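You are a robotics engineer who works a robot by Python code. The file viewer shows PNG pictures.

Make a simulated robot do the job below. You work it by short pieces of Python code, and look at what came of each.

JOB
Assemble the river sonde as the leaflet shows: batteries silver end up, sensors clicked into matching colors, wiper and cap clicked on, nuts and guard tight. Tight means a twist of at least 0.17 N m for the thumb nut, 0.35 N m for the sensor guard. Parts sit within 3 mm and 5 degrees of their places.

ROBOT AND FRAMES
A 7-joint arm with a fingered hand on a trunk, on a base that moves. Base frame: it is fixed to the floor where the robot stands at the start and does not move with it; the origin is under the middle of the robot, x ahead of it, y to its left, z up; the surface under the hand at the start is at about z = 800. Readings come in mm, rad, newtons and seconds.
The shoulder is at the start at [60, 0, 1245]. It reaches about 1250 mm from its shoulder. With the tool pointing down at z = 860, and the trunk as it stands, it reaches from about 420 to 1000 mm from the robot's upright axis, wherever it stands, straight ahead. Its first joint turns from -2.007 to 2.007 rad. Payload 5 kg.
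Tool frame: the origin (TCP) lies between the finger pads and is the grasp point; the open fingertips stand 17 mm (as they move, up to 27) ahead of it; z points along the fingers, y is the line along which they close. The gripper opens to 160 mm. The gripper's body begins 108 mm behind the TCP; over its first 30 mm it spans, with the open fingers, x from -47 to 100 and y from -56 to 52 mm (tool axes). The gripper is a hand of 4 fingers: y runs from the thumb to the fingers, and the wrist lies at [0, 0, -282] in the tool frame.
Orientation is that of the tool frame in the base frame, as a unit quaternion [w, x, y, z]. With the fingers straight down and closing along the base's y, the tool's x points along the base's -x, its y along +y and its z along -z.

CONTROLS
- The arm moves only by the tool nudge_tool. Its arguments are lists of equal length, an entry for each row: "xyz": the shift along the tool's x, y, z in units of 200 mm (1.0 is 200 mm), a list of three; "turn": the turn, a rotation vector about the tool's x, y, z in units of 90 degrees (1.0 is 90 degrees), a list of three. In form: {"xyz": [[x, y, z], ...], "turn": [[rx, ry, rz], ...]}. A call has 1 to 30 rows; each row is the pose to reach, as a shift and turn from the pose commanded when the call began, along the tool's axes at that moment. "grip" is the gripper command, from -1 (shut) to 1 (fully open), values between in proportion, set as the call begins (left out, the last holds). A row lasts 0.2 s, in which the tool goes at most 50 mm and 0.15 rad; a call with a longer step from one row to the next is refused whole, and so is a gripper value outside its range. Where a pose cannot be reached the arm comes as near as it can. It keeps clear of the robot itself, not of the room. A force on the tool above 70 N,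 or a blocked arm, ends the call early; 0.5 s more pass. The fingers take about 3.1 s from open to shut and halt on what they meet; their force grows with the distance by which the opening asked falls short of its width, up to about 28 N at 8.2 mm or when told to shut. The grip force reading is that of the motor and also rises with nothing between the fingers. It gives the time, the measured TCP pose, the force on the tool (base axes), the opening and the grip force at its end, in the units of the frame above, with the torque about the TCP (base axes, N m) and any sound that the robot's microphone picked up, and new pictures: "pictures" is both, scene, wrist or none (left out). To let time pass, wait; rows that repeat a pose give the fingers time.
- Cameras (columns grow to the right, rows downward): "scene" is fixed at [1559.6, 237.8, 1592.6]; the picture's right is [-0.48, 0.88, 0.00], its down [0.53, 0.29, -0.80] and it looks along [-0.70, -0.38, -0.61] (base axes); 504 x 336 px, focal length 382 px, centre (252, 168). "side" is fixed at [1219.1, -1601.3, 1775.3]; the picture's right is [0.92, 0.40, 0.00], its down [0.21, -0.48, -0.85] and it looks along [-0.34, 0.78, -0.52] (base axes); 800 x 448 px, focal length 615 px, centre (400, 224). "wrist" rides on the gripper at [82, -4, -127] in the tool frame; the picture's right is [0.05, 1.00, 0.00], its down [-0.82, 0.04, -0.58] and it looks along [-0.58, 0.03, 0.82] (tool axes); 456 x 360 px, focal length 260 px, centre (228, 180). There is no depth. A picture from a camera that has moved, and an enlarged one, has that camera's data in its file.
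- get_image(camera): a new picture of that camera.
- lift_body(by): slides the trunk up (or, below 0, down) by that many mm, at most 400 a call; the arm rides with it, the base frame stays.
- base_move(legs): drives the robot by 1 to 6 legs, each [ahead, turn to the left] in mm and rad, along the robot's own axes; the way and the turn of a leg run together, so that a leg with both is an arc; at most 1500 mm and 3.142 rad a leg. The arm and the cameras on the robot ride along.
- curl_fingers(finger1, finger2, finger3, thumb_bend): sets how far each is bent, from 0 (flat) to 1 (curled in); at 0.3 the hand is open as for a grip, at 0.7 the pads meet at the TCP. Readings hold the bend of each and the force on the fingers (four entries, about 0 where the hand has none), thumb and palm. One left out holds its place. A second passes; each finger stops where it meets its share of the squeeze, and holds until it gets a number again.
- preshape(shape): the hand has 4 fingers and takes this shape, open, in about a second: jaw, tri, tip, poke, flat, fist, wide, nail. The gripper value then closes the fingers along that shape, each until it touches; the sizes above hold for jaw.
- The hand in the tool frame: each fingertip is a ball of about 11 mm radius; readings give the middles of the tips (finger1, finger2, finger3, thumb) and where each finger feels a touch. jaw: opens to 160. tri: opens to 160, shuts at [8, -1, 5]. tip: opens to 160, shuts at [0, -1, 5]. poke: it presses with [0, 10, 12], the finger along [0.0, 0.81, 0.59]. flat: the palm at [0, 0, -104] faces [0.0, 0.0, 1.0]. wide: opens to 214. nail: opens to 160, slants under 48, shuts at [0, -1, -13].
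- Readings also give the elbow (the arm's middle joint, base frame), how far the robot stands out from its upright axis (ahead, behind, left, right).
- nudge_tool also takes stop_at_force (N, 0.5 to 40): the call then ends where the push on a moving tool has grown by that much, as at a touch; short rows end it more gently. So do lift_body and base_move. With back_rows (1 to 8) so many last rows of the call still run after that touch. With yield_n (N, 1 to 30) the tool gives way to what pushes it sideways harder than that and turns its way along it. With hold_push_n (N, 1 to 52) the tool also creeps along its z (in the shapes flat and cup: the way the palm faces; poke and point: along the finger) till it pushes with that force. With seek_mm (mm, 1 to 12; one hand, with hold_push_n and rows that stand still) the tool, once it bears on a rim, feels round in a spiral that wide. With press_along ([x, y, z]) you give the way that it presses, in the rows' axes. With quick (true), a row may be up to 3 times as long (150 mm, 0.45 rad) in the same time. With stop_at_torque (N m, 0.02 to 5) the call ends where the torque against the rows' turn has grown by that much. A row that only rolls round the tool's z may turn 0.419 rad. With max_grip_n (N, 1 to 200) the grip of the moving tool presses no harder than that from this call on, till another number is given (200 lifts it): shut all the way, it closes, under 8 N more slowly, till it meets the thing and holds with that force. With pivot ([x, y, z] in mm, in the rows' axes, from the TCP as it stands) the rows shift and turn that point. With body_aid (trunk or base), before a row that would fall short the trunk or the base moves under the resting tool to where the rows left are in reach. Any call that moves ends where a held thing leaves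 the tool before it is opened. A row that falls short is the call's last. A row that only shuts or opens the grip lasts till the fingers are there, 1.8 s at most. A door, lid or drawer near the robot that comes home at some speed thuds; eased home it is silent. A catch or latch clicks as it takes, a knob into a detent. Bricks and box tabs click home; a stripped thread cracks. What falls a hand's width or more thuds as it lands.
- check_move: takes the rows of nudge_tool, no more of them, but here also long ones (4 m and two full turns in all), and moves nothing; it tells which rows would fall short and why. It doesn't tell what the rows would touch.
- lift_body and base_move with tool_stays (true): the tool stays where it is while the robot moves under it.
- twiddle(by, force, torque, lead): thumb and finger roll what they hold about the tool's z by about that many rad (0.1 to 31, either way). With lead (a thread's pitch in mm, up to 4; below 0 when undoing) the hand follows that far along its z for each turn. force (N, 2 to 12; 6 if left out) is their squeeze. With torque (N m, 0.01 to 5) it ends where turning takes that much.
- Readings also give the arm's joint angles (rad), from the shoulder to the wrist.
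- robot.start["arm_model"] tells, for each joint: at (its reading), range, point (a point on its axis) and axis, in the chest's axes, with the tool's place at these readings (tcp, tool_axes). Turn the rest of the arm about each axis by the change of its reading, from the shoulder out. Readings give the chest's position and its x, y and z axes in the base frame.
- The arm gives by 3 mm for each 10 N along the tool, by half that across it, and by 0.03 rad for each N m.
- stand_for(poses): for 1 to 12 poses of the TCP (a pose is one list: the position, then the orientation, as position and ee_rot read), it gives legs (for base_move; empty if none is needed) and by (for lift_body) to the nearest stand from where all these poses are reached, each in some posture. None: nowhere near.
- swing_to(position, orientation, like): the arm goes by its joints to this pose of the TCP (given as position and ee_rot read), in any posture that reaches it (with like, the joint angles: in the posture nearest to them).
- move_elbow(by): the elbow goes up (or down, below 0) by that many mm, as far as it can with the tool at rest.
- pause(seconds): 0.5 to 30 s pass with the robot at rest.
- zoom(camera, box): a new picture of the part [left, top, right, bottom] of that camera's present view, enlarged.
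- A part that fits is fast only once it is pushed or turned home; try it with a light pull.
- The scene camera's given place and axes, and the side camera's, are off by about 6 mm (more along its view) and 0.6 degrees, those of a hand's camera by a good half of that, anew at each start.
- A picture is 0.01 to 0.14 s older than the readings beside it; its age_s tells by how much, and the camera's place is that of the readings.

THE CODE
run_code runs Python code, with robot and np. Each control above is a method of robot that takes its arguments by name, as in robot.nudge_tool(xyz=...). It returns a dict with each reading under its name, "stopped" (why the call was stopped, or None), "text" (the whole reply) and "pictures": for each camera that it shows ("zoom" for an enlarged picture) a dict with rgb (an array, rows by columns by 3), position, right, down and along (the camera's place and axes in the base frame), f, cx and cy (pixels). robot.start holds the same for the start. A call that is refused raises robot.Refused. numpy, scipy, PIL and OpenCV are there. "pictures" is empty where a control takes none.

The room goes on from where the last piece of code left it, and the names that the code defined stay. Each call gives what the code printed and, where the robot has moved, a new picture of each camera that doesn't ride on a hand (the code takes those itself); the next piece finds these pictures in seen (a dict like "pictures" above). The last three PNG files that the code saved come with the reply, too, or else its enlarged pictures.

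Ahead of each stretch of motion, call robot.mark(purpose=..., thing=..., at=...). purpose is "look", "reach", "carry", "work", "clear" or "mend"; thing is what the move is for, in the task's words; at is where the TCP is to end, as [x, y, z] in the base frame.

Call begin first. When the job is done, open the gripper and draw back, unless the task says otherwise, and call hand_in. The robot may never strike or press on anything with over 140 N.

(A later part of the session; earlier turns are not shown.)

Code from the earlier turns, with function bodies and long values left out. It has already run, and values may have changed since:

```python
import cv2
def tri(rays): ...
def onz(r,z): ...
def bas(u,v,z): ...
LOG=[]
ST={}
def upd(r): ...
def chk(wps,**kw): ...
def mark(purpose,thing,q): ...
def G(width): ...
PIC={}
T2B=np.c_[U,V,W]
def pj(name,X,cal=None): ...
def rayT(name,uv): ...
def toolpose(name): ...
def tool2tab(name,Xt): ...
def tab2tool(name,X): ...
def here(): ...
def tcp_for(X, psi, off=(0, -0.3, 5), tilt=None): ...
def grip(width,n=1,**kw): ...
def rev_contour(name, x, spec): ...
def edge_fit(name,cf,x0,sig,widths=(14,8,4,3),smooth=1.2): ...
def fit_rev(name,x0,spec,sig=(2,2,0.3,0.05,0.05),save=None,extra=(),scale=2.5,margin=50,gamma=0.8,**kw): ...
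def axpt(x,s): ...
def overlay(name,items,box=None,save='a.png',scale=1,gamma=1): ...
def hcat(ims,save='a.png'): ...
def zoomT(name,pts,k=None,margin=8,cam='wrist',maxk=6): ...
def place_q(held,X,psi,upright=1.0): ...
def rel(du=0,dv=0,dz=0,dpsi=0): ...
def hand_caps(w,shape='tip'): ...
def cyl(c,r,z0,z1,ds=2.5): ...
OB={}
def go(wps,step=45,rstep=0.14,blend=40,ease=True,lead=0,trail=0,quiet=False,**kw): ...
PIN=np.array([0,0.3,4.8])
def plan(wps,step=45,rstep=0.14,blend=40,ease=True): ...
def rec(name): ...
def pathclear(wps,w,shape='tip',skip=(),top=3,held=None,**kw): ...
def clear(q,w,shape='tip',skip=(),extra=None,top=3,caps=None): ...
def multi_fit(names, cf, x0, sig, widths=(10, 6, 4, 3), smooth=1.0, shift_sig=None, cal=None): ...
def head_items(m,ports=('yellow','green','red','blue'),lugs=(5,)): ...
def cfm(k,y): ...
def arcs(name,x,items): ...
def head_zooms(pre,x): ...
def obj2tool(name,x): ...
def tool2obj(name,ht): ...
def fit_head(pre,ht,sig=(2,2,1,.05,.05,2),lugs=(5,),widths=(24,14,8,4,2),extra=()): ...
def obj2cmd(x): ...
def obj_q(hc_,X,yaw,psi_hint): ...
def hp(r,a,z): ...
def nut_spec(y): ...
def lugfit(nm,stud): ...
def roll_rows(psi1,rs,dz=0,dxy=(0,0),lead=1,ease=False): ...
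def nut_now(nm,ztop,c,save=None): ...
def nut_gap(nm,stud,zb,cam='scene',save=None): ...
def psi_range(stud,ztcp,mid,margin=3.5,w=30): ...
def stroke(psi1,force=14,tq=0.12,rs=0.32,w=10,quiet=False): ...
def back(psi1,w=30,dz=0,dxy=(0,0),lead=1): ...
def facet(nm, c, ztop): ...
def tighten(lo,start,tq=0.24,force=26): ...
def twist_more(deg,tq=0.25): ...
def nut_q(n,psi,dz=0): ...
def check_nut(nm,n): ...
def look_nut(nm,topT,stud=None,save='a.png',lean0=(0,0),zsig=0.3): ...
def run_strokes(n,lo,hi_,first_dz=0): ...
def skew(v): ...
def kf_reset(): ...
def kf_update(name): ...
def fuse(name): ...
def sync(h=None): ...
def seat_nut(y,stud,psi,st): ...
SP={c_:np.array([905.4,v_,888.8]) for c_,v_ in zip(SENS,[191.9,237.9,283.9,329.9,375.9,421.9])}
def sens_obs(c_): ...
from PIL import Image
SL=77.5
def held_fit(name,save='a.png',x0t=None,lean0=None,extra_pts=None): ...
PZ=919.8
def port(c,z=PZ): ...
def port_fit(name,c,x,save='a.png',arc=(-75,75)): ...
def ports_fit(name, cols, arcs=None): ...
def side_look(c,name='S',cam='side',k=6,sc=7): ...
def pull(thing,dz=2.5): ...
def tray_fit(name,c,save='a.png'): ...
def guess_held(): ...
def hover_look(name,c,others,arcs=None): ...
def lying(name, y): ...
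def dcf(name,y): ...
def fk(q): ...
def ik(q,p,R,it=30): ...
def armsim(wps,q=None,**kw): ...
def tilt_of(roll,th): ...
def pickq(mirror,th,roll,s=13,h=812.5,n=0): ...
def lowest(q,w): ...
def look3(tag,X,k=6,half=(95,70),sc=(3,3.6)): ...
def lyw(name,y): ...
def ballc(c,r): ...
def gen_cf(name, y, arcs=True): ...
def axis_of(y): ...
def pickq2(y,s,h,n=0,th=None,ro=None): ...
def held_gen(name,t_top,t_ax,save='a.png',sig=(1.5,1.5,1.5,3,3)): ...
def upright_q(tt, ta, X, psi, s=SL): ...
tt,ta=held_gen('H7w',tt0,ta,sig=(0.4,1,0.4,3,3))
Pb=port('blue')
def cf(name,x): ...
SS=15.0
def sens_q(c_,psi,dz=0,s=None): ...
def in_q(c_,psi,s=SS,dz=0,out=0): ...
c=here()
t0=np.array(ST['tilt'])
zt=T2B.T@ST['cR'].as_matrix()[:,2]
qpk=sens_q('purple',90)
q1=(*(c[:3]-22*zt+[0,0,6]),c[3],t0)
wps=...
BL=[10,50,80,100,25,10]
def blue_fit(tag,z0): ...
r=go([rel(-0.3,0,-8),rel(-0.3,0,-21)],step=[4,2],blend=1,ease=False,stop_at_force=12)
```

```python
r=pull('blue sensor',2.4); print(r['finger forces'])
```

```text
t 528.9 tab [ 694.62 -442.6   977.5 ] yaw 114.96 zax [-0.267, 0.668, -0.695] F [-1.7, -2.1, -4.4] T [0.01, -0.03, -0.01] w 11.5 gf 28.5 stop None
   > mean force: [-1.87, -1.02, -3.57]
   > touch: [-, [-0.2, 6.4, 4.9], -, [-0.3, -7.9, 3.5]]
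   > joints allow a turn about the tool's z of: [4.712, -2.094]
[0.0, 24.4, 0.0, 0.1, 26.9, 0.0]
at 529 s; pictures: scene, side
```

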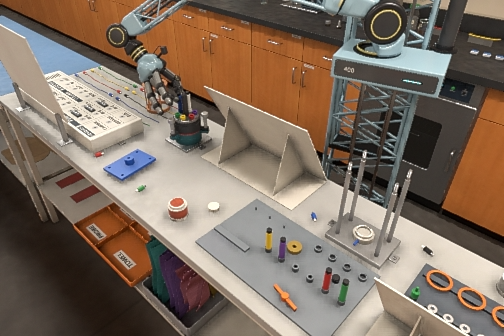

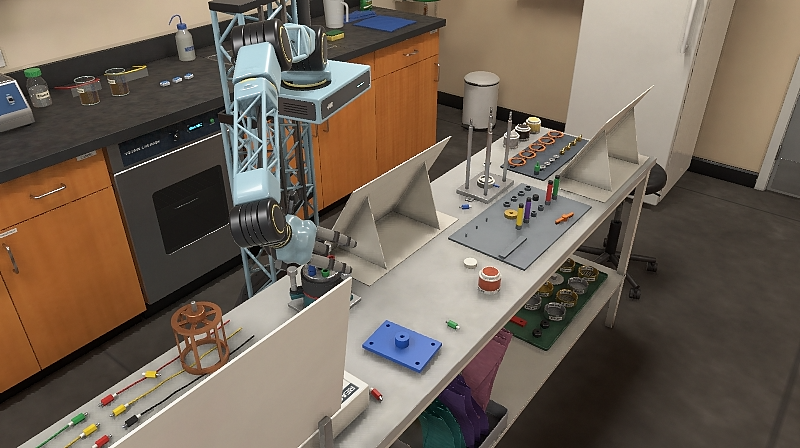

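```python
c=here(); t0=np.array(ST['tilt']); zt=T2B.T@ST['cR'].as_matrix()[:,2]
q0=rel(-0.6,-0.3,-1.5); q1=(*(c[:3]-24*zt+[-1,0,5]),c[3],t0)
mark('clear','blue sensor',q1)
r=go([q0],ease=False,grip=G(22),trail=1)
r=go([q1],step=12)
qpk=sens_q('purple',90)
wps=[(775,-490,1030,110,t0*0.55),(870,-400,1035,100,t0*0.1),(905,-170,1015,92),(qpk[0],qpk[1]-30,950,90),(qpk[0],qpk[1],915,90),qpk]
BL=[50,80,100,25,10]
pc=pathclear(wps,30,top=4,blend=BL); print(pc)
if pc[0][0]>3:
    mark('reach','purple sensor',qpk)
    go(wps,step=[35,45,45,45,25,13],blend=BL,grip=G(29))
def tray_fit(name,c,save='a.png',s=SS):
    X=SP[c]; Rc=T2B.T@ST['cR'].as_matrix()
    zoomT(name,[X+[0,0,3],X+[0,0,-75],X+Rc@[0,24,12],X+Rc@[0,-24,12]],margin=10)
    x,e=fit_rev(name,[*X,0,0],[('c',0,7,-180,180),('s',13,62,8),('c',66.6,8,-70,70)],sig=(2,2,0.3,0.006,0.006),save=save,scale=2,margin=120)
    t=tab2tool(name,axpt(x,s)); d=toolpose(name)[1]@(t-[0,-0.4,4.8])
    print(name,np.round(x,3).tolist(),round(e,2),'tool',t,'shift',d); rec(name); print(ST['r']['fingertips'])
    return x,d
x,d=tray_fit('P1_','purple')
```

```text
t 529.8 tab [ 695.07 -441.55  975.9 ] yaw 114.96 zax [-0.267, 0.668, -0.695] F [-1.0, 0.0, -0.3] T [-0.01, -0.05, 0.02] w 17.4 gf 0.1 stop None
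   > touch: [-, [-0.2, 6.4, 5.1], -, [-0.6, -8.2, 4.1]]
   > joints allow a turn about the tool's z of: [4.712, -2.094]
t 531.0 tab [ 700.5  -457.59 1000.3 ] yaw 114.96 zax [-0.267, 0.668, -0.695] F [0.0, -0.1, 0.2] T [0.05, 0.01, -0.01] w 23.5 gf 0.1 stop None
   > joints allow a turn about the tool's z of: [4.538, -2.094]
[(6.6, 's_purple', 'f0', [905.0, 238.0, 884.0, 90.0]), (14.6, 'in_blue', 't0', [707.0, -460.0, 1003.0, 114.0]), (28.9, 'in_white', 't0', [707.0, -460.0, 1003.0, 114.0]), (32.4, 'post', 'f0', [707.0, -460.0, 1003.0, 114.0])]
t 537.0 tab [905.73 238.13 877.6 ] yaw 90.05 zax [0.007, -0.0, -1.0] F [0.1, 0.9, -0.4] T [0.05, -0.04, -0.01] w 31.1 gf 0.1 stop None
   > joints allow a turn about the tool's z of: [3.491, -4.014]
P1_ [905.601, 237.282, 888.615, 0.001, -0.002] 0.3 tool [-0.68  0.05  4.53] shift [ 0.45 -0.68  0.27]
P1_ cmd [905.1  237.95 878.36] read-cmd [ 0.63  0.18 -0.76] cam-cmd [ 1.11 -0.21 -0.1 ] yaw err 0.10 zax [0.007, -0.0027, -1.0]
[[29.6, 122.6, -13.2], [0.0, 25.3, 5.9], [-29.9, 123.0, -12.6], [-0.1, -27.1, 3.8]]
at 537 s; pictures: scene, side, a.png
```

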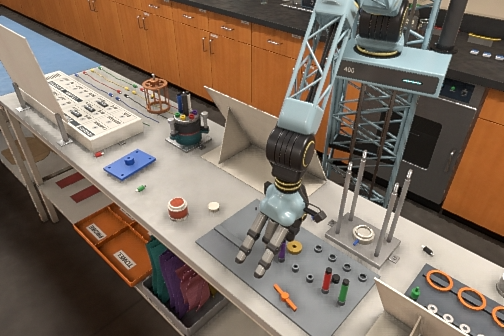

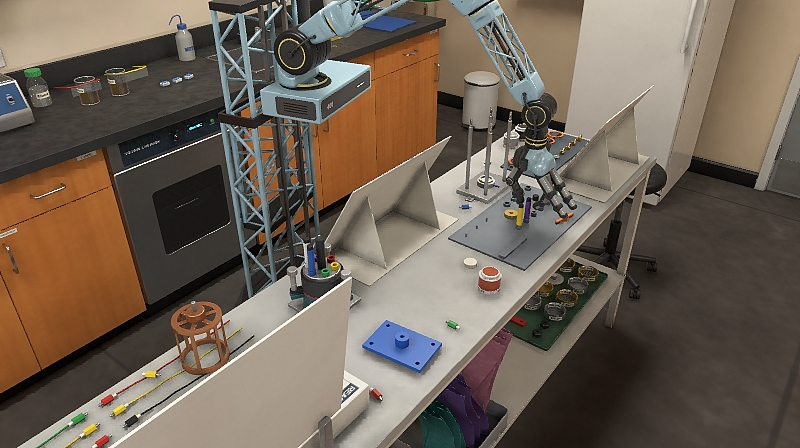

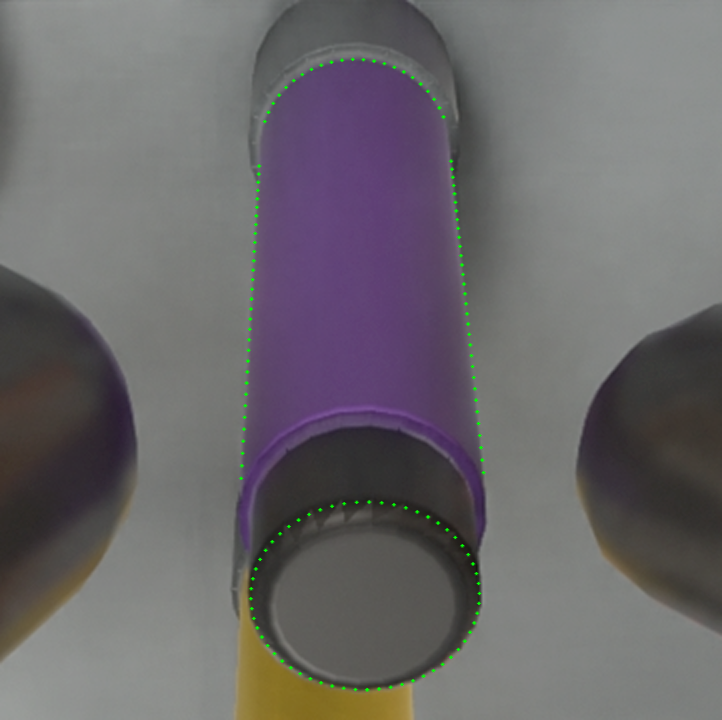

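```python
q=rel(0.3,-0.65,-0.5); mark('reach','purple sensor',q)
go([q],ease=False,grip=G(20))
grip(0,max_grip_n=12)
HSPEC=[('c',0,7,-60,60),('c',0,7,120,240),('s',32,60,8),('c',66.6,8,-70,70)]
HELD={'top':np.array([0,0,-10.7])}
x=held_fit('P2_',lean0=(0,0))
OB.pop('s_purple',None)
def guess_held(ly=-0.036):
    t=HELD['top']+15.5*HELD['ax']; o=np.array([HELD['ax'][0]*0.5,ly,1.]); o/=np.linalg.norm(o); HELD['ax']=o; HELD['top']=t-15.5*o
    return HELD['top']+SL*o,o
held=guess_held()
qh=place_q(held,port('purple',PZ+7),122); print(qh)
c=here()
wps=[(c[0],c[1],c[2]+16,90),(c[0],c[1],985,90),(c[0],c[1]-70,1010,90),(890,-200,1030,95),(800,-365,1055,110),(700,-365,1055,120),(qh[0]-1,qh[1]+3,1030,122,qh[4]),qh]
BL=[8,20,40,100,60,25,12]
HC_=[([0,0,-10],[0,0,62],8)]
print(pathclear(wps,12,held=HC_,top=8,blend=BL)); armsim(wps,blend=BL)
chk(wps)
```

```text
t 538.3 tab [904.97 238.65 877.2 ] yaw 90.05 zax [0.007, -0.0, -1.0] F [-0.3, -1.0, -0.3] T [-0.04, 0.0, 0.04] w 17.9 gf 1.9 stop None
   > touch: [-, [0.3, 6.8, 5.8], -, [-0.7, -9.1, 3.0]]
   > joints allow a turn about the tool's z of: [3.491, -4.014]
t 539.2 tab [904.97 238.65 877.4 ] yaw 90.05 zax [0.007, -0.0, -1.0] F [-0.3, 0.0, 0.3] T [0.03, -0.01, 0.02] w 15.0 gf 12.3 stop None
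   > mean force: [0.18, -0.2, 0.18]
   > touch: [-, [0.4, 7.4, 5.1], -, [-0.2, -8.3, 4.3]]
   > joints allow a turn about the tool's z of: [3.491, -4.014]
   tips [0.6, 13.9, 4.7] [-0.1, -18.9, 2.9] [0.0, 9.0, 0.0, 0.0, 9.0, 0.0]
P2_ [904.973, 236.769, 887.479, -0.004, 0.007] 0.26 tool top [ -1.41  -0.62 -10.47] bottom [-0.93 -1.47 67.02] tab bottom [904.64 237.35 809.98]
(np.float64(666.1135383765675), np.float64(-389.49970264113523), np.float64(993.8493557019901), 122, array([-2.06, -0.18,  0.  ]))
[(3.9, 'port_purple', 'held', [666.0, -389.0, 994.0, 122.0]), (8.2, 'tray', 'held', [905.0, 238.0, 884.0, 90.0]), (8.3, 'post', 'f0', [666.0, -389.0, 994.0, 122.0]), (8.6, 'in_white', 't0', [666.0, -389.0, 994.0, 122.0]), (15.1, 'port_red', 'held', [666.0, -389.0, 994.0, 122.0]), (25.6, 'weight', 'held', [905.0, 238.0, 884.0, 90.0]), (26.9, 'leaf', 'o', [670.0, -383.0, 1033.0, 122.0]), (28.2, 's_yellow', 't0', [905.0, 238.0, 884.0, 90.0])]
 end q [ 1.11  0.65  0.11  1.86 -0.05  0.63 -1.28] max err 0.0 min margin 0.71 forearm axis to pole0 211 elbow [ 418. -196. 1619.] j6 [ 657. -394. 1275.]
every row is in reach
fingertips at the last pose, as now bent (base frame): [[626.0, -492.0, 993.0], [556.0, -544.0, 988.0], [646.0, -548.0, 994.0], [524.0, -554.0, 989.0]]
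at 539 s; pictures: scene, side, a.png
```

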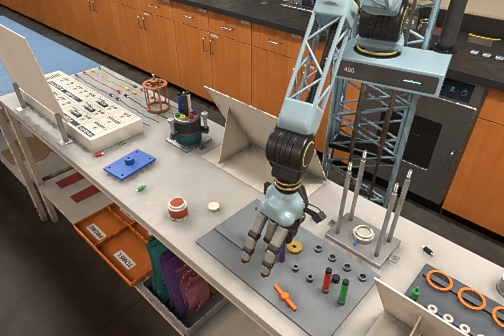

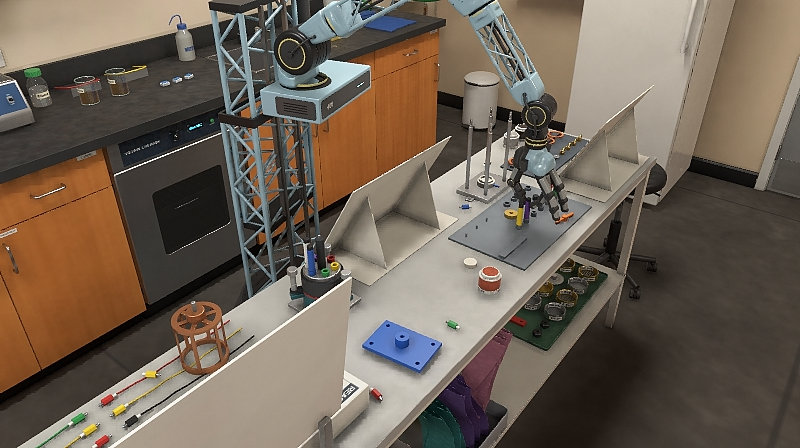

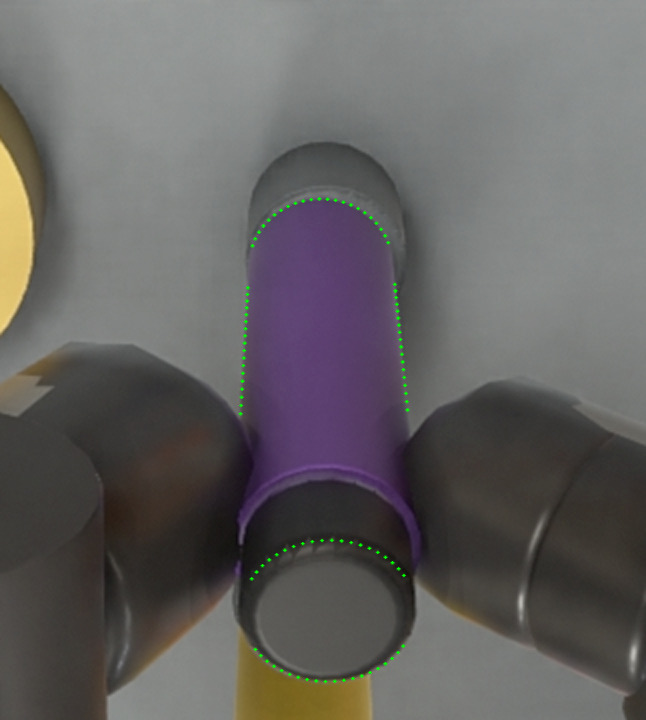

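```python
def hover_look(name,c,others,arcs=None):
    x=held_fit(name,save=None)
    arcs={c:(-80,80),**(arcs or {})}
    y,e,P=ports_fit(name,[c]+others,arcs)
    S=rev_contour(name,x,HSPEC)[0]; uv=pj(name,np.vstack([P,S]))
    a=overlay(name,[S,P],np.r_[uv.min(0)-[30,40],uv.max(0)+[30,20]],save=None,scale=2,gamma=0.8)
    u0=pj(name,np.array([port(c)]))[0]; box=[u0[0]-55,u0[1]-60,u0[0]+55,u0[1]+60]
    b=overlay(name,[rev_contour(name,x,[('c',66.6,8,-90,90)])[0],P],box,save=None,scale=4.5)
    hcat([a,b])
    xp=port(c)+y
    print('ports shift',y,round(e,2),'plug - port',axpt(x,SL)-xp); rec(name)
    return x,xp
mark('carry','purple sensor',qh)
r=go(wps,step=[8,30,35,42,42,32,22,12],blend=BL); print(r['finger forces'])
if not r['stopped']: x,xp=hover_look('P3_','purple',['red'],{'red':(-100,100)})
```

```text
t 541.7 tab [ 904.26  113.4  1011.6 ] yaw 90.78 zax [-0.002, 0.001, -1.0] F [-0.2, 0.1, 0.4] T [0.05, -0.04, -0.02] w 0.1 gf 0.0 stop stopped in row 10: the held thing left the tool; the commanded pose is now the measured one
   > joints allow a turn about the tool's z of: [3.665, -3.84]
   > heard: thud
   > stopped in row 10: the held thing left the tool; the commanded pose is now the measured one
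[0.0, 0.1, 0.0, 0.0, 0.0, 0.0]
at 542 s; pictures: scene, side
```

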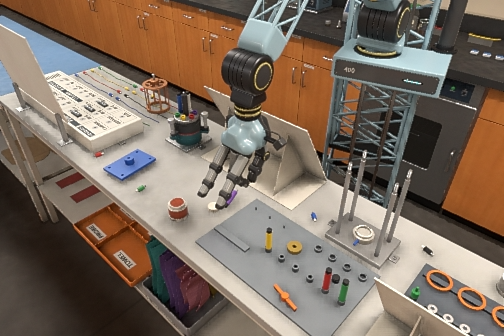

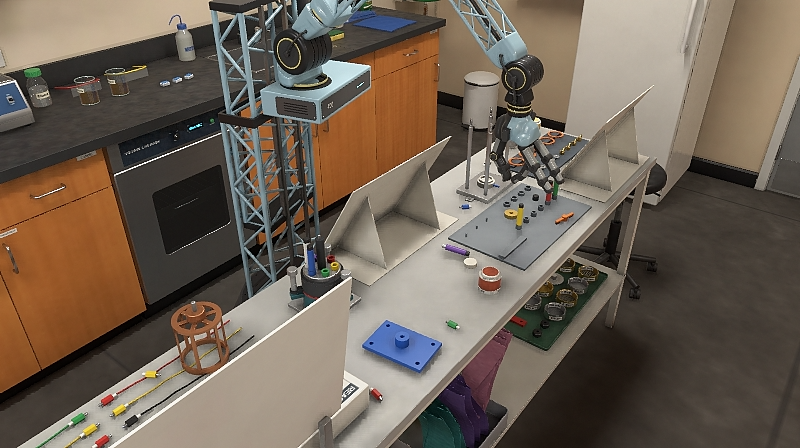

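```python
sv={k:(v.copy() if hasattr(v,'copy') else v) for k,v in ST.items()}
ST['cp']=bas(*c[:3]); ST['psi']=c[3]; ST['tilt']=np.zeros(3)
qs=plan(wps,[8,30,35,42,42,32,22,12],0.14,BL,True); print(len(qs))
for i,q in enumerate(qs[:14]): print(i+1,np.round(q,1))
ST.update(sv)
print(LOG[-1])
import re
for l in LOG:
    if l and 'touch' in l:
        m=float(re.search(r'time_s: (\S+)',l).group(1))
        if m<135: print(m,re.search(r'position: (.*)',l).group(1),re.search(r'bend: (.*)',l).group(1),re.search(r'finger forces: (.*)',l).group(1))
Xg=onz(rayT('D2',(456,250)),808); print(Xg)
zoomT('K1s',[Xg],cam='scene',k=6); zoomT('K1d',[Xg],cam='side',k=6)
hcat([cv2.resize(PIC['K1s']['rgb'],None,fx=2,fy=2,interpolation=cv2.INTER_CUBIC)],'a.png')
hcat([cv2.resize(PIC['K1d']['rgb'],None,fx=1.5,fy=1.5,interpolation=cv2.INTER_CUBIC)],'b.png')
```

```text
29
1 [905.5 237.6 881.9  90.    0.    0.    0. ]
2 [905.5 237.6 892.   90.    0.    0.    0. ]
3 [905.5 237.6 918.9  90.    0.    0.    0. ]
4 [905.5 237.6 948.5  90.    0.    0.    0. ]
5 [905.5 235.  978.1  90.    0.    0.    0. ]
6 [905.5 207.6 995.7  90.    0.    0.    0. ]
7 [ 905.2  173.4 1005.9   90.1    0.     0.     0. ]
8 [ 904.1  134.6 1011.7   90.5    0.     0.     0. ]
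9 [ 902.3   93.4 1014.    91.     0.     0.     0. ]
10 [ 900.6   52.  1016.3   91.6    0.     0.     0. ]
11 [ 898.9   10.7 1018.5   92.1    0.     0.     0. ]
12 [ 897.1  -30.6 1020.8   92.7    0.     0.     0. ]
13 [ 895.4  -72.  1023.    93.3    0.     0.     0. ]
14 [ 893.5 -113.3 1025.3   93.8    0.     0.     0. ]
time_s: 541.7
position: [902.8, -124.5, 1011.6]
ee_rot: [-0.001, 0.789, 0.614, 0.0]
ft_force: [-0.2, 0.1, 0.4]
wrist_torque: [0.05, -0.04, -0.02]
gripper_width: 0.1
grasp_force: 0.0
shape: tip
bend: [0.03, 0.7, 0.03, 0.69]
finger forces: [0.0, 0.1, 0.0, 0.0, 0.0, 0.0]
fingertips: [[29.5, 122.5, -14.2], [-0.1, 9.3, 5.7], [-29.5, 121.8, -11.3], [0.5, -12.7, 4.1]]
joint angles: [0.15, 0.717, -0.037, 1.653, 0.037, 0.773, 0.045]
elbow: [558.4, -54.1, 1594.1]
joints allow a turn about the tool's z of: [3.665, -3.84]
trunk travel left (down, up): [-600.0, 390.0]
robot x, y, heading: [135.8, 2.9, -0.002]
stands out: [906.0, 310.0, 350.0, 350.0]
chest position: [139.8, -0.3, 1246.9]
chest axes: [[1.0, 0.0005, 0.0001], [-0.0005, 1.0, 0.0004], [-0.0001, -0.0004, 1.0]]
heard: thud
stopped in row 10: the held thing left the tool; the commanded pose is now the measured one
12.9 [982.3, -154.5, 846.0] [0.12, 0.68, 0.12, 0.66] [0.1, 9.6, 0.0, 0.0, 9.6, 0.0]
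17.0 [564.9, -573.9, 951.1] [0.24, 0.68, 0.24, 0.66] [0.0, 9.6, 0.0, 0.0, 9.6, 0.0]
18.1 [565.5, -572.7, 898.6] [0.24, 0.68, 0.24, 0.66] [0.0, 9.7, 0.0, 0.0, 9.7, 0.0]
19.6 [564.7, -574.9, 872.2] [0.24, 0.68, 0.24, 0.66] [0.0, 9.8, 0.0, 0.0, 11.1, 0.1]
29.0 [857.4, 67.7, 855.6] [0.14, 0.68, 0.14, 0.68] [0.0, 10.6, 0.1, 0.0, 10.5, 0.1]
34.0 [577.6, -597.1, 921.9] [0.26, 0.68, 0.26, 0.68] [0.0, 10.5, 0.1, 0.0, 10.4, 0.1]
36.7 [580.5, -596.9, 880.9] [0.26, 0.68, 0.26, 0.68] [0.0, 11.0, 0.1, 0.0, 11.0, 0.0]
44.8 [870.6, 112.3, 854.4] [0.07, 0.68, 0.06, 0.67] [0.1, 7.5, 0.0, 0.0, 7.3, 0.0]
50.1 [551.2, -548.9, 921.8] [0.27, 0.68, 0.27, 0.67] [0.1, 10.0, 0.1, 0.0, 10.0, 0.1]
52.8 [552.3, -548.8, 880.8] [0.27, 0.68, 0.27, 0.67] [0.0, 11.0, 0.1, 0.0, 10.9, 0.1]
62.9 [893.2, 197.9, 854.1] [0.2, 0.68, 0.21, 0.67] [0.0, 10.6, 0.0, 0.0, 10.3, 0.0]
68.8 [540.4, -584.6, 921.0] [0.27, 0.68, 0.27, 0.67] [0.0, 10.4, 0.1, 0.0, 10.3, 0.0]
71.5 [541.3, -588.6, 879.4] [0.27, 0.68, 0.27, 0.67] [0.0, 10.5, 0.0, 0.0, 10.9, 0.1]
80.0 [880.5, 156.4, 853.1] [0.12, 0.68, 0.12, 0.67] [0.0, 11.3, 0.0, 0.0, 11.0, 0.0]
85.5 [590.0, -558.2, 921.3] [0.27, 0.68, 0.26, 0.67] [0.0, 10.7, 0.0, 0.0, 10.7, 0.1]
88.3 [588.3, -558.6, 879.1] [0.27, 0.68, 0.26, 0.67] [0.1, 12.6, 0.1, 0.0, 12.5, 0.0]
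95.9 [900.7, -136.6, 825.4] [0.02, 0.4, 0.02, 0.42] [0.1, 0.7, 0.0, 0.1, 0.0, 0.0]
97.0 [902.3, -138.2, 825.9] [0.11, 0.46, 0.1, 0.45] [0.0, 4.2, 0.1, 0.0, 3.0, 0.1]
98.1 [900.6, -136.0, 851.0] [0.14, 0.48, 0.11, 0.47] [0.1, 1.1, 0.0, 0.0, 1.0, 0.0]
98.8 [900.6, -136.0, 850.8] [0.15, 0.49, 0.11, 0.47] [0.0, 3.2, 0.0, 0.0, 3.0, 0.0]
101.3 [900.6, -136.0, 850.8] [0.19, 0.49, 0.18, 0.47] [0.0, 3.3, 0.1, 0.0, 3.0, 0.0]
106.6 [566.2, -568.9, 891.6] [0.19, 0.49, 0.18, 0.47] [0.0, 3.0, 0.1, 0.1, 2.8, 0.0]
108.7 [566.5, -570.2, 872.8] [0.19, 0.49, 0.18, 0.47] [0.0, 3.7, 0.0, 0.1, 3.1, 0.1]
119.5 [790.8, -392.0, 926.2] [0.24, 0.66, 0.27, 0.66] [0.0, 23.9, 0.0, 0.0, 24.0, 0.1]
121.1 [791.4, -390.6, 955.9] [0.26, 0.66, 0.27, 0.66] [0.0, 23.8, 0.0, 0.0, 23.9, 0.0]
127.2 [565.2, -572.7, 1013.2] [0.26, 0.66, 0.27, 0.66] [0.0, 23.6, 0.1, 0.0, 23.8, 0.1]
129.7 [565.4, -571.3, 982.1] [0.26, 0.66, 0.27, 0.66] [0.0, 25.2, 0.0, 0.1, 25.3, 0.0]
[824.46 -17.74 808.  ]
at 545 s; pictures: a.png, b.png
```

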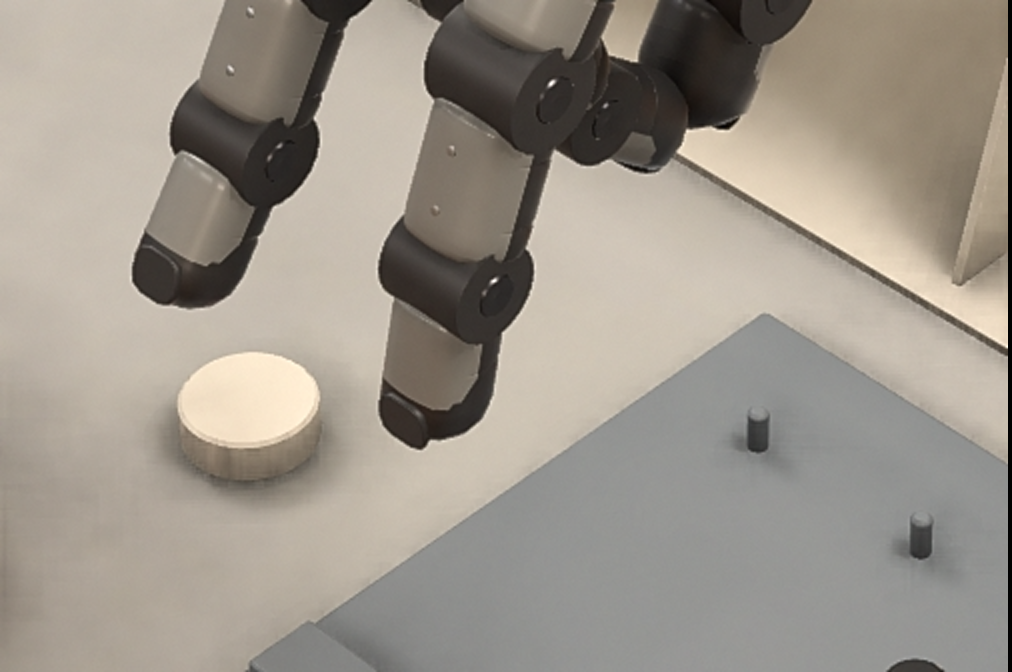

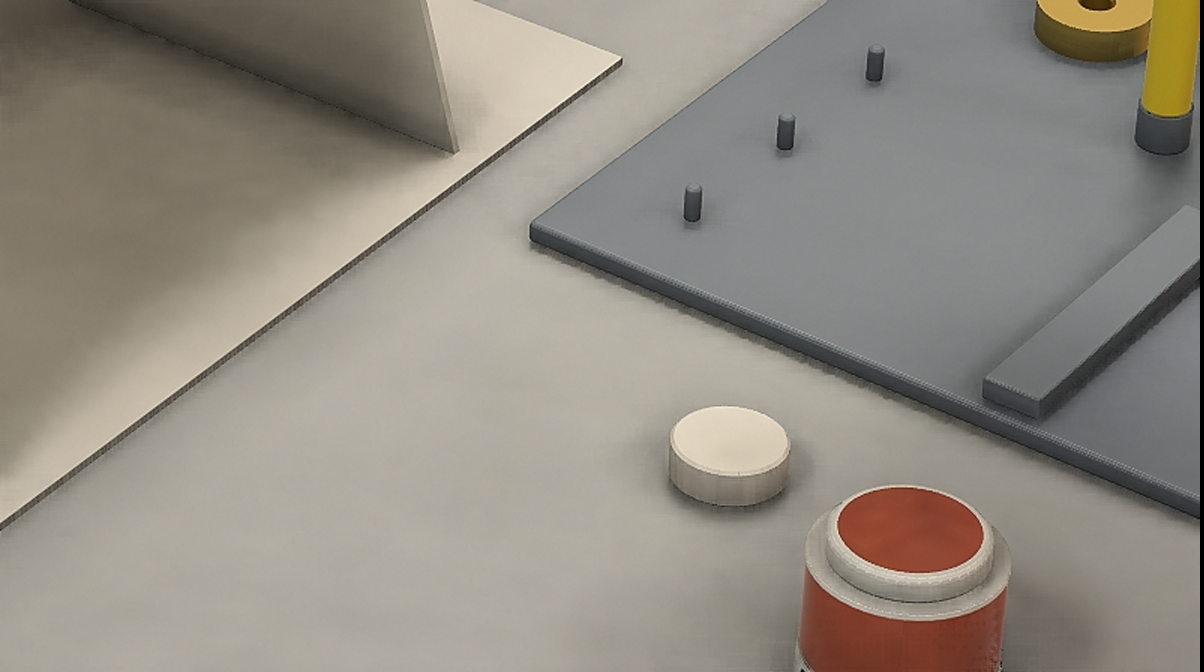

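```python
a=robot.get_image(camera='scene')['pictures']['scene']['rgb']; b=robot.get_image(camera='side')['pictures']['side']['rgb']
Image.fromarray(a).resize((1008,672),Image.BICUBIC).save('a.png'); Image.fromarray(b).resize((1200,672),Image.BICUBIC).save('b.png')
```

```text
at 545 s; pictures: a.png, b.png
```

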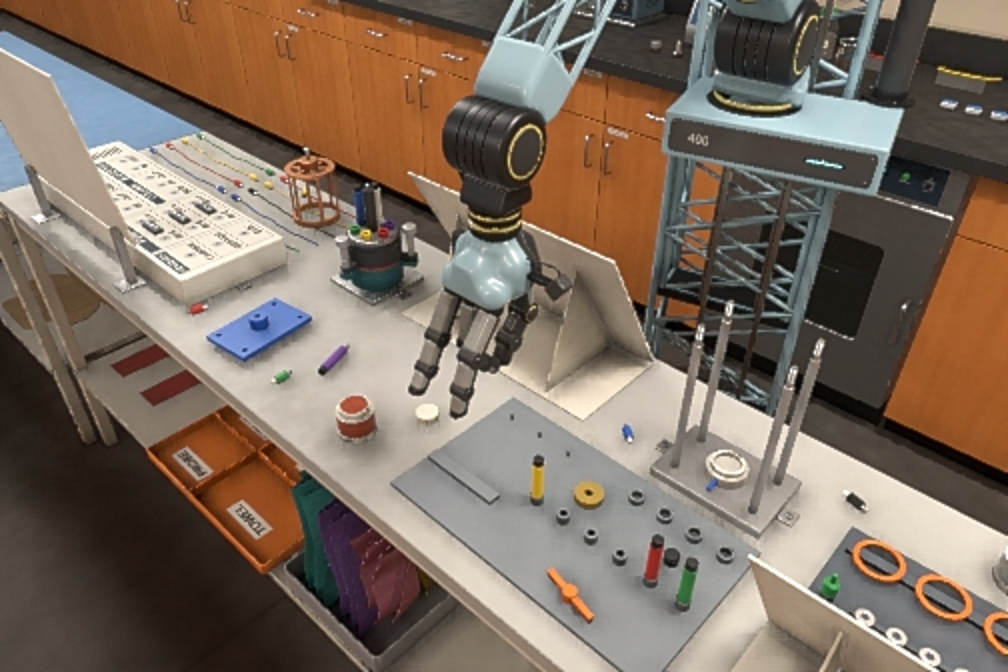

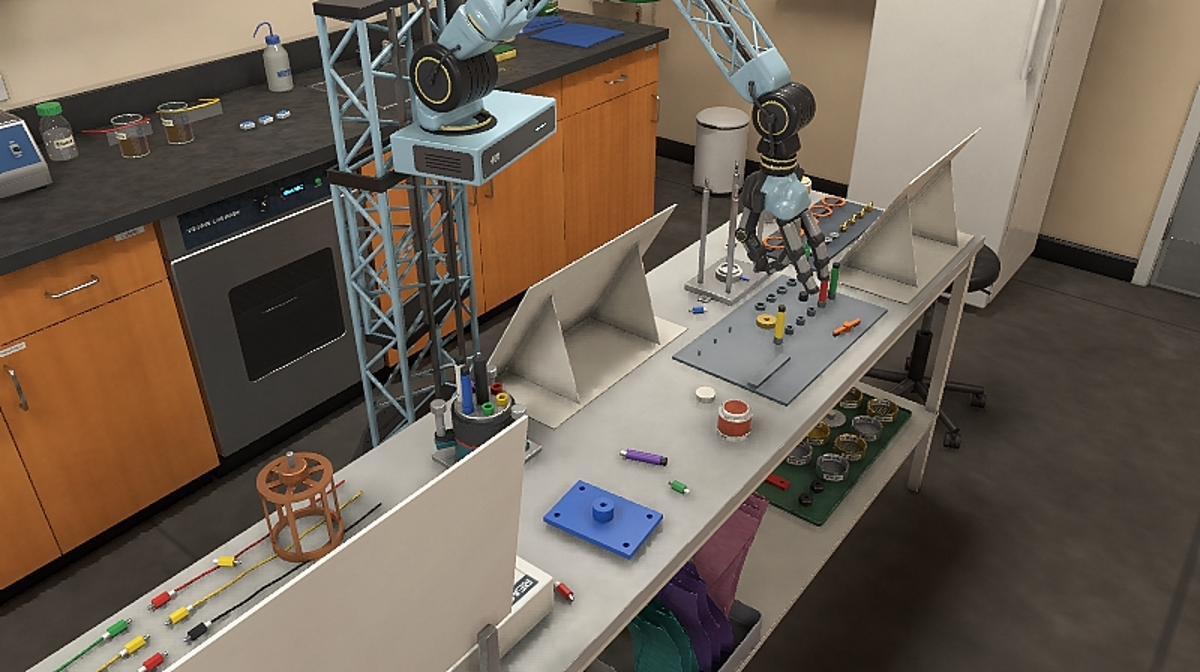

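```python
Xg=onz(rayT('D2',(643/1.5,457/1.5)),808); print(Xg)
zoomT('K1s',[Xg],cam='scene',k=6); zoomT('K1d',[Xg],cam='side',k=6)
hcat([cv2.resize(PIC['K1s']['rgb'],None,fx=2,fy=2,interpolation=cv2.INTER_CUBIC)],'a.png')
hcat([cv2.resize(PIC['K1d']['rgb'],None,fx=1.5,fy=1.5,interpolation=cv2.INTER_CUBIC)],'b.png')
```

```text
[ 906.37 -259.6   808.  ]
at 545 s; pictures: a.png, b.png
```

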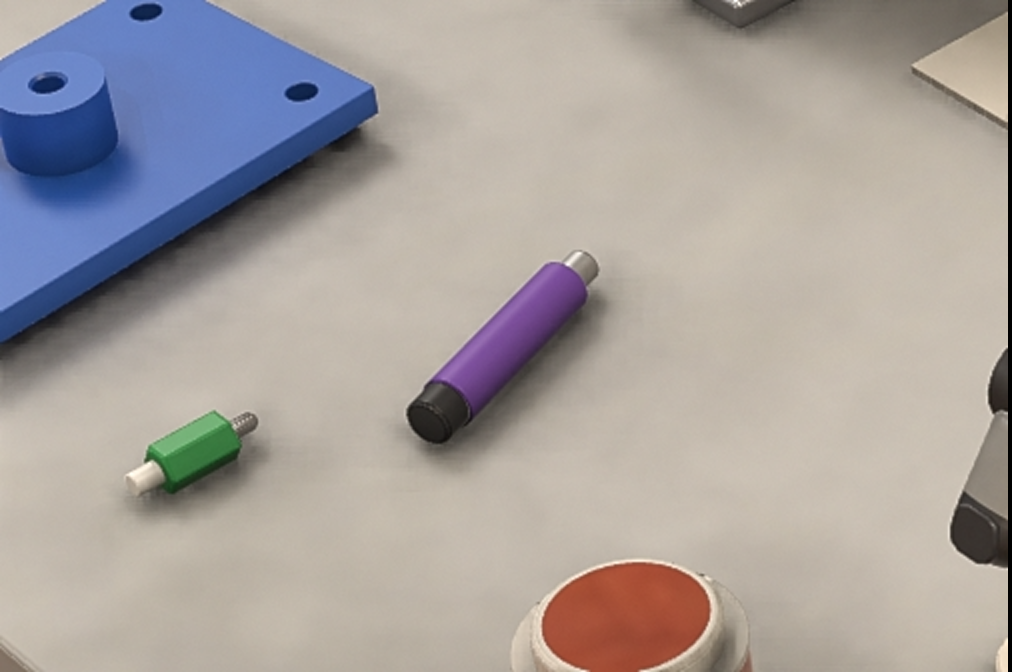

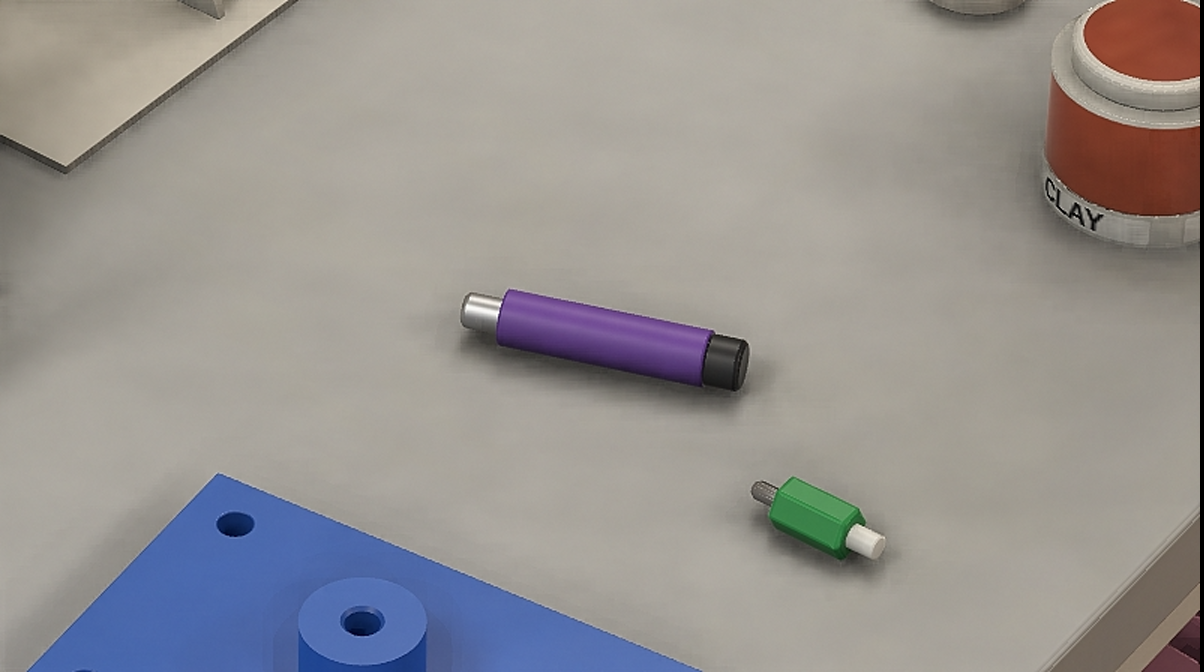

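```python
capE=tri([rayT('K1s',(431/2,420/2)),rayT('K1d',(740/1.5,365/1.5))]); plg=tri([rayT('K1s',(584/2,265/2)),rayT('K1d',(466/1.5,310/1.5))])
print(capE,plg)
dv=plg[0]-capE[0]; y0=[*capE[0][:2],807.5,np.degrees(np.arctan2(dv[1],dv[0]))%360]
y,sh,err=multi_fit(['K1s','K1d'],lying,y0,(2,2,0.5,2),widths=(4,3,2,1.5),smooth=0.7,shift_sig={'K1s':0.5,'K1d':0.5}); print(y,sh.tolist(),err); LY=y
g1=tri([rayT('K1s',(128/2,484/2)),rayT('K1d',(881/1.5,545/1.5))])[0]; g2=tri([rayT('K1s',(254/2,419/2)),rayT('K1d',(755/1.5,490/1.5))])[0]
pc_=tri([rayT('K1s',(374/2,86/2)),rayT('K1d',(219/1.5,474/1.5))])[0]; hub=tri([rayT('K1s',(48/2,82/2)),rayT('K1d',(362/1.5,621/1.5))])[0]
pe=onz(rayT('K1d',(690/1.5,668/1.5)),pc_[2]); pe2=onz(rayT('K1d',(30/1.5,668/1.5)),pc_[2]); print('green',g1,g2,'plate corner',pc_,pe,pe2,'hub',hub)
e1=(pe-pc_)/np.linalg.norm(pe-pc_); e2=(pe2-pc_)/np.linalg.norm(pe2-pc_)
OB['bplate']=np.vstack([np.array([pc_+a_*e1+b_*e2 for a_ in np.arange(0,160,4) for b_ in np.arange(0,110,4)]),cyl(hub[:2],16,pc_[2],hub[2])])
OB['gplug']=np.vstack([cyl((g1+(g2-g1)*t_)[:2],8,800,814) for t_ in (0,0.33,0.66,1)])
aS=axis_of([0,0,0,LY[3],0]); nS=np.array([-aS[1],aS[0],0]); capS=np.array([LY[0],LY[1],807.5])
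def nail_caps(w=27):
    f=w/2+10.5; t=-(w/2+12.5)
    caps=[(np.array(a_,float),np.array(b_,float),r_,n_) for a_,b_,r_,n_ in [((0,f,-11.5),(0,f+26,-17),11,'f0'),((0,f+26,-17),(0,68,-56),12.5,'f1'),((0,68,-56),(0,35,-104),13,'f2'),((0,t,-14),(0,t-26,-20),13,'t0'),((0,t-26,-20),(0,-72,-56),15,'t1'),((0,-72,-56),(0,-30,-108),17,'t2')]]
    return caps+[c_ for c_ in hand_caps(w) if c_[3] not in ('f0','f1','f2','t0','t1','t2')]
for psi in (LY[3]-180,LY[3]):
    Xn=capS+17*aS; print(psi,clear((Xn[0],Xn[1],798,psi),27,caps=nail_caps(),top=4))
ims=[]
for n_ in ('K1s','K1d'):
    uv=pj(n_,lying(n_,y)[0]); ims.append(overlay(n_,[lying(n_,y)[0]],np.r_[uv.min(0)-20,uv.max(0)+20],save=None,scale=3))
hcat(ims)
```

```text
(array([ 942.22, -244.58,  806.79]), [np.float64(0.3882283297941753), np.float64(0.38822832979417715)]) (array([ 869.64, -271.82,  806.38]), [np.float64(0.18520653263440967), np.float64(0.1852065326344632)])
[ 942.51 -244.9   806.73  200.16] [[0.08331683899794502, 0.3090726057612118], [-0.12029124239216032, 0.15223336695889791]] {'K1s': 0.25, 'K1d': 0.24}
green [1013.36 -281.63  805.96] [ 973.7  -282.38  804.42] plate corner [ 866.78 -375.79  816.09] [1007.27 -359.94  816.09] [ 876.98 -462.71  816.09] hub [ 946.83 -416.53  838.05]
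20.160166567548117 [(-11.4, 'bplate', 'o'), (10.1, 'gplug', 'o'), (68.4, 'clay', 't2'), (111.4, 'disc', 't2')]
200.16016656754812 [(11.3, 'gplug', 't1'), (30.8, 'clay', 'o'), (43.9, 'bplate', 't2'), (51.1, 'disc', 'o')]
at 545 s; pictures: a.png
```

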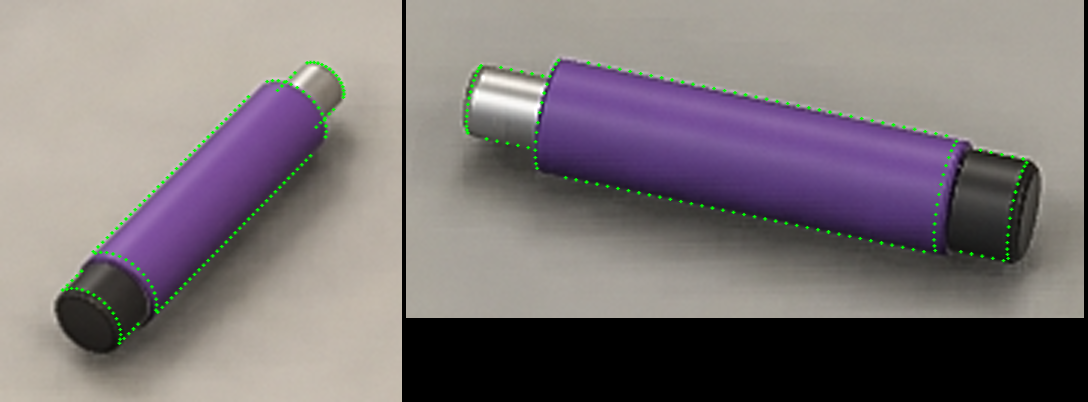

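```python
def pathclear2(wps,caps,top=4,skip=(),**kw):
    res={}
    for q in plan(wps,step=12,rstep=0.05,**kw):
        for d,n,part in clear((*q[:4],q[4:]),0,skip=skip,top=4,caps=caps):
            if n not in res or d<res[n][0]: res[n]=(d,n,part,np.round(q[:4]).tolist())
    return sorted(res.values())[:top]
Xn=capS+17*aS; psi=LY[3]
qv=(*tcp_for([Xn[0],Xn[1],832],psi,(0,-0.5,0)),psi)
w1=[(915,-120,960,150),(qv[0],qv[1]+4,885,psi),qv]
print(pathclear(w1,160,top=4,blend=[80,25])); qa=armsim(w1,blend=[80,25]); chk(w1)
t=tilt_of(-2,41); qp=(*tcp_for([870,8,815.5],87,PIN,t),87,t); print('tilted',clear(qp,24,top=5))
w2=w1+[(880,-150,860,140),(872,10,850,87),(870,10,808,87),(870,5,860,87,t),qp]; armsim(w2); chk(w2)
for hd in (120,124,128):
    t2=np.array([1.5,-46,0]); qq=(*tcp_for(port('purple',973.5),hd,PIN,t2),hd,t2); print(hd,clear(qq,20,top=4))
w3=w2+[(870,-20,900,87,t*0.6),(870,-220,1000,100,t*0),(790,-385,1050,115,t2*0.3),(690,-372,1045,124,t2*0.9),(qq[0],qq[1],qq[2]+25,124,t2)]; armsim(w3); chk(w3)
```

```text
[(17.2, 'bplate', 't0', [926.0, -250.0, 832.0, 200.0]), (30.7, 'clay', 'o', [926.0, -250.0, 837.0, 200.0]), (38.3, 'gplug', 't0', [926.0, -250.0, 832.0, 200.0]), (59.9, 'disc', 'o', [926.0, -250.0, 832.0, 200.0])]
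 end q [ 0.88  1.13  0.38  1.35 -0.51  0.76 -1.99] max err 0.0 min margin 0.91 forearm axis to leaf 191 elbow [ 585. -207. 1423.] j6 [ 926. -250. 1114.]
every row is in reach
fingertips at the last pose, as now bent (base frame): [[791.0, -388.0, 826.0], [829.0, -472.0, 825.0], [850.0, -374.0, 829.0], [830.0, -490.0, 827.0]]
tilted [(1.8, 'tray', 't0'), (7.5, 'clay', 'o'), (11.2, 'rail', 'o'), (19.4, 'disc', 'f1'), (92.3, 'leaf', 'wristj')]
 end q [ 0.94  1.18  0.48  1.6   0.36  0.69 -0.7 ] max err 0.0 min margin 0.84 forearm axis to leaf 106 elbow [ 577. -231. 1400.] j6 [ 852. -179. 1032.]
every row is in reach
fingertips at the last pose, as now bent (base frame): [[938.0, -222.0, 838.0], [849.0, -216.0, 814.0], [933.0, -270.0, 801.0], [831.0, -212.0, 815.0]]
120 [(-9.4, 'leaf', 'o'), (5.8, 'post', 'f0'), (8.8, 'in_white', 't0'), (39.1, 'in_blue', 'f0')]
124 [(-9.9, 'leaf', 'o'), (7.2, 'post', 'f0'), (7.3, 'in_white', 't0'), (38.6, 'in_blue', 't0')]
128 [(-9.8, 'leaf', 'o'), (5.7, 'in_white', 't0'), (8.5, 'post', 'f0'), (37.1, 'in_blue', 't0')]
 end q [ 0.1   0.87 -0.93  2.34 -0.34 -0.56 -0.54] max err 0.0 min margin 0.22 forearm axis to leaf 116 elbow [ 592.   83. 1549.] j6 [ 556. -217. 1197.]
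every row is in reach
fingertips at the last pose, as now bent (base frame): [[623.0, -499.0, 973.0], [548.0, -546.0, 996.0], [645.0, -533.0, 1018.0], [530.0, -551.0, 998.0]]
at 545 s; pictures: scene, side
```

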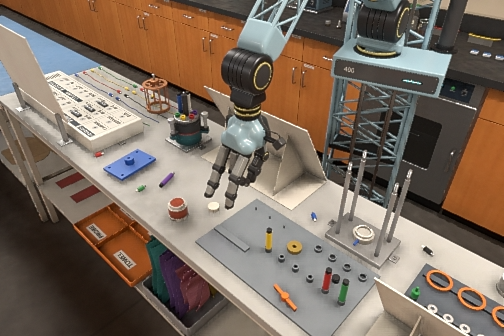

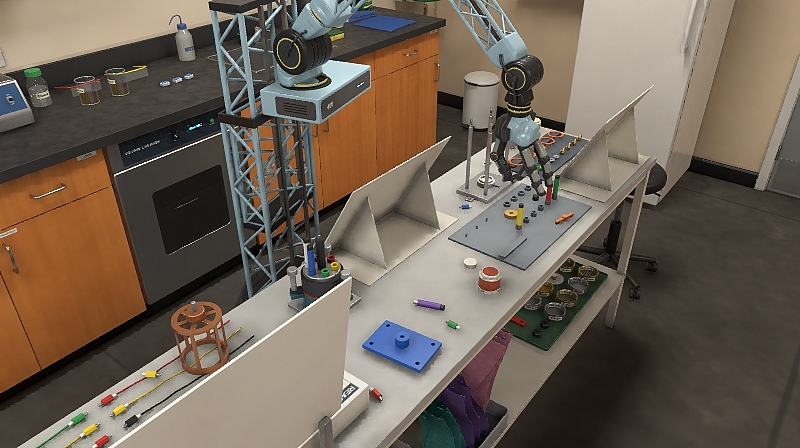

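```python
for nm,ty,hds in (('A',46,(-60,-56,-52)),('B',-46,(-60,-56,-52)),('C',46,(120,124,128))):
    for hd in hds:
        t2=np.array([-1.5,ty,0]); qq=(*tcp_for(port('purple',973.5),hd,PIN,t2),hd,t2); print(nm,hd,clear(qq,20,top=4))
t2=np.array([-1.5,-46,0]); qq=(*tcp_for(port('purple',973.5),-56,PIN,t2),-56,t2)
w3=w2+[(870,-20,900,87,t*0.6),(875,-220,990,20,t*0),(800,-385,1050,-45,t2*0.4),(700,-372,1055,-56,t2*0.9),(qq[0],qq[1],qq[2]+25,-56,t2),qq]; armsim(w3); chk(w3)
```

```text
A -60 [(5.8, 'post', 't0'), (8.6, 'in_white', 'f0'), (8.8, 'leaf', 't2'), (39.5, 'in_blue', 't0')]
A -56 [(7.2, 'in_white', 'f0'), (7.4, 'post', 't0'), (10.2, 'leaf', 't2'), (38.3, 'in_blue', 'f0')]
A -52 [(5.8, 'in_white', 'f0'), (8.9, 'post', 't0'), (11.5, 'leaf', 't2'), (36.9, 'in_blue', 'f0')]
B -60 [(-3.8, 'post', 't1'), (6.0, 'in_white', 'f0'), (29.4, 'in_blue', 't1'), (40.7, 'port_red', 't0')]
B -56 [(-1.5, 'post', 't1'), (3.9, 'in_white', 'f0'), (31.8, 'in_blue', 'f1'), (37.6, 'nutR', 'o')]
B -52 [(0.8, 'post', 't1'), (1.9, 'in_white', 'f0'), (28.7, 'in_blue', 'f1'), (34.2, 'nutR', 'o')]
C 120 [(-0.2, 'in_white', 't1'), (3.0, 'post', 'f1'), (26.1, 'nutB', 'o'), (29.8, 'in_blue', 't1')]
C 124 [(-2.4, 'in_white', 't1'), (5.2, 'post', 'f0'), (27.1, 'in_blue', 't1'), (30.3, 'nutB', 'o')]
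C 128 [(-4.5, 'in_white', 't1'), (7.2, 'post', 'f0'), (24.4, 'in_blue', 't1'), (34.2, 'nutB', 'o')]
 end q [ 0.78  1.19 -0.56  1.14  0.5   1.77  1.44] max err 0.0 min margin 0.22 forearm axis to leaf 120 elbow [ 596. -203. 1400.] j6 [ 787. -558. 1172.]
every row is in reach
fingertips at the last pose, as now bent (base frame): [[460.0, -599.0, 952.0], [535.0, -549.0, 971.0], [439.0, -564.0, 998.0], [552.0, -544.0, 972.0]]
at 545 s; pictures: scene, side
```

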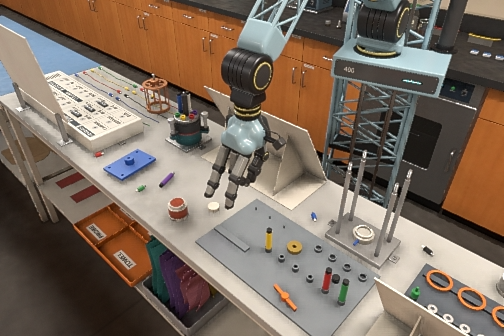

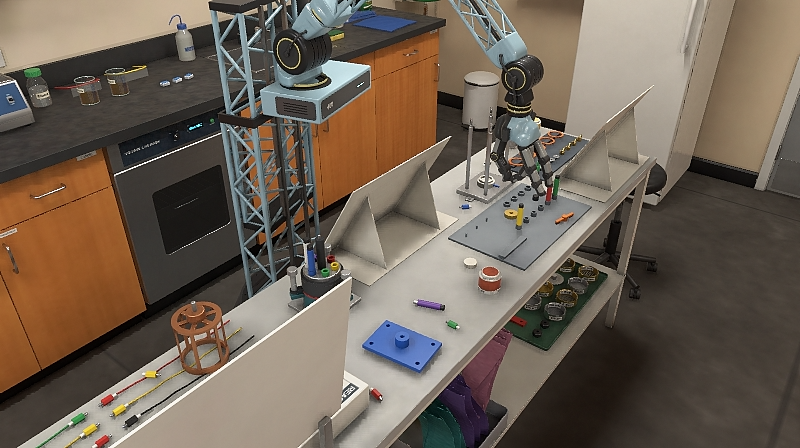

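```python
mark('mend','purple sensor',(qv[0],qv[1],798))
r=upd(robot.preshape(shape='nail'))
r=go(w1,step=[40,35,14],blend=[80,25],grip=G(27)); print(r['fingertips'])
def nail_look(tag):
    zoomT(tag,[capS+[0,0,45],capS+85*aS,capS+17*aS+30*nS+[0,0,35],capS+17*aS-30*nS+[0,0,35],capS-10*aS],margin=15)
    y,e=edge_fit(tag,lambda y_:lying(tag,y_),[*capS,LY[3]],(2,2,0.2,1.5),widths=(12,8,5,3))
    overlay(tag,[lying(tag,y)[0]],scale=2)
    a=axis_of([0,0,0,y[3],0]); d=tool2tab(tag,[0,-0.5,0])-y[:3]; print(y,e,'tcp rel. sensor s,n,h',d@a,d@[-a[1],a[0],0],d[2]); rec(tag); return y,d
y,d=nail_look('K2w')
```

```text
t 549.7 tab [ 925.87 -248.12  830.2 ] yaw -159.73 zax [-0.001, -0.003, -1.0] F [0.2, 0.2, 0.0] T [-0.01, -0.02, -0.03] w 28.6 gf 0.1 stop None
   > joints allow a turn about the tool's z of: [5.934, -1.222]
[[30.4, 124.8, -15.0], [0.1, 24.6, -11.4], [-30.5, 124.5, -14.2], [0.3, -27.2, -13.9]]
[ 943.52 -245.46  807.57  200.4 ] 0.33756444787500145 tcp rel. sensor s,n,h 17.383416614047555 -2.3439551042755173 23.206549187102382
K2w cmd [ 926.37 -249.18  830.97] read-cmd [-0.5   1.06 -0.77] cam-cmd [-0.05  0.25  0.01] yaw err 0.16 zax [0.0001, -0.001, -1.0]
at 550 s; pictures: scene, side, a.png
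```

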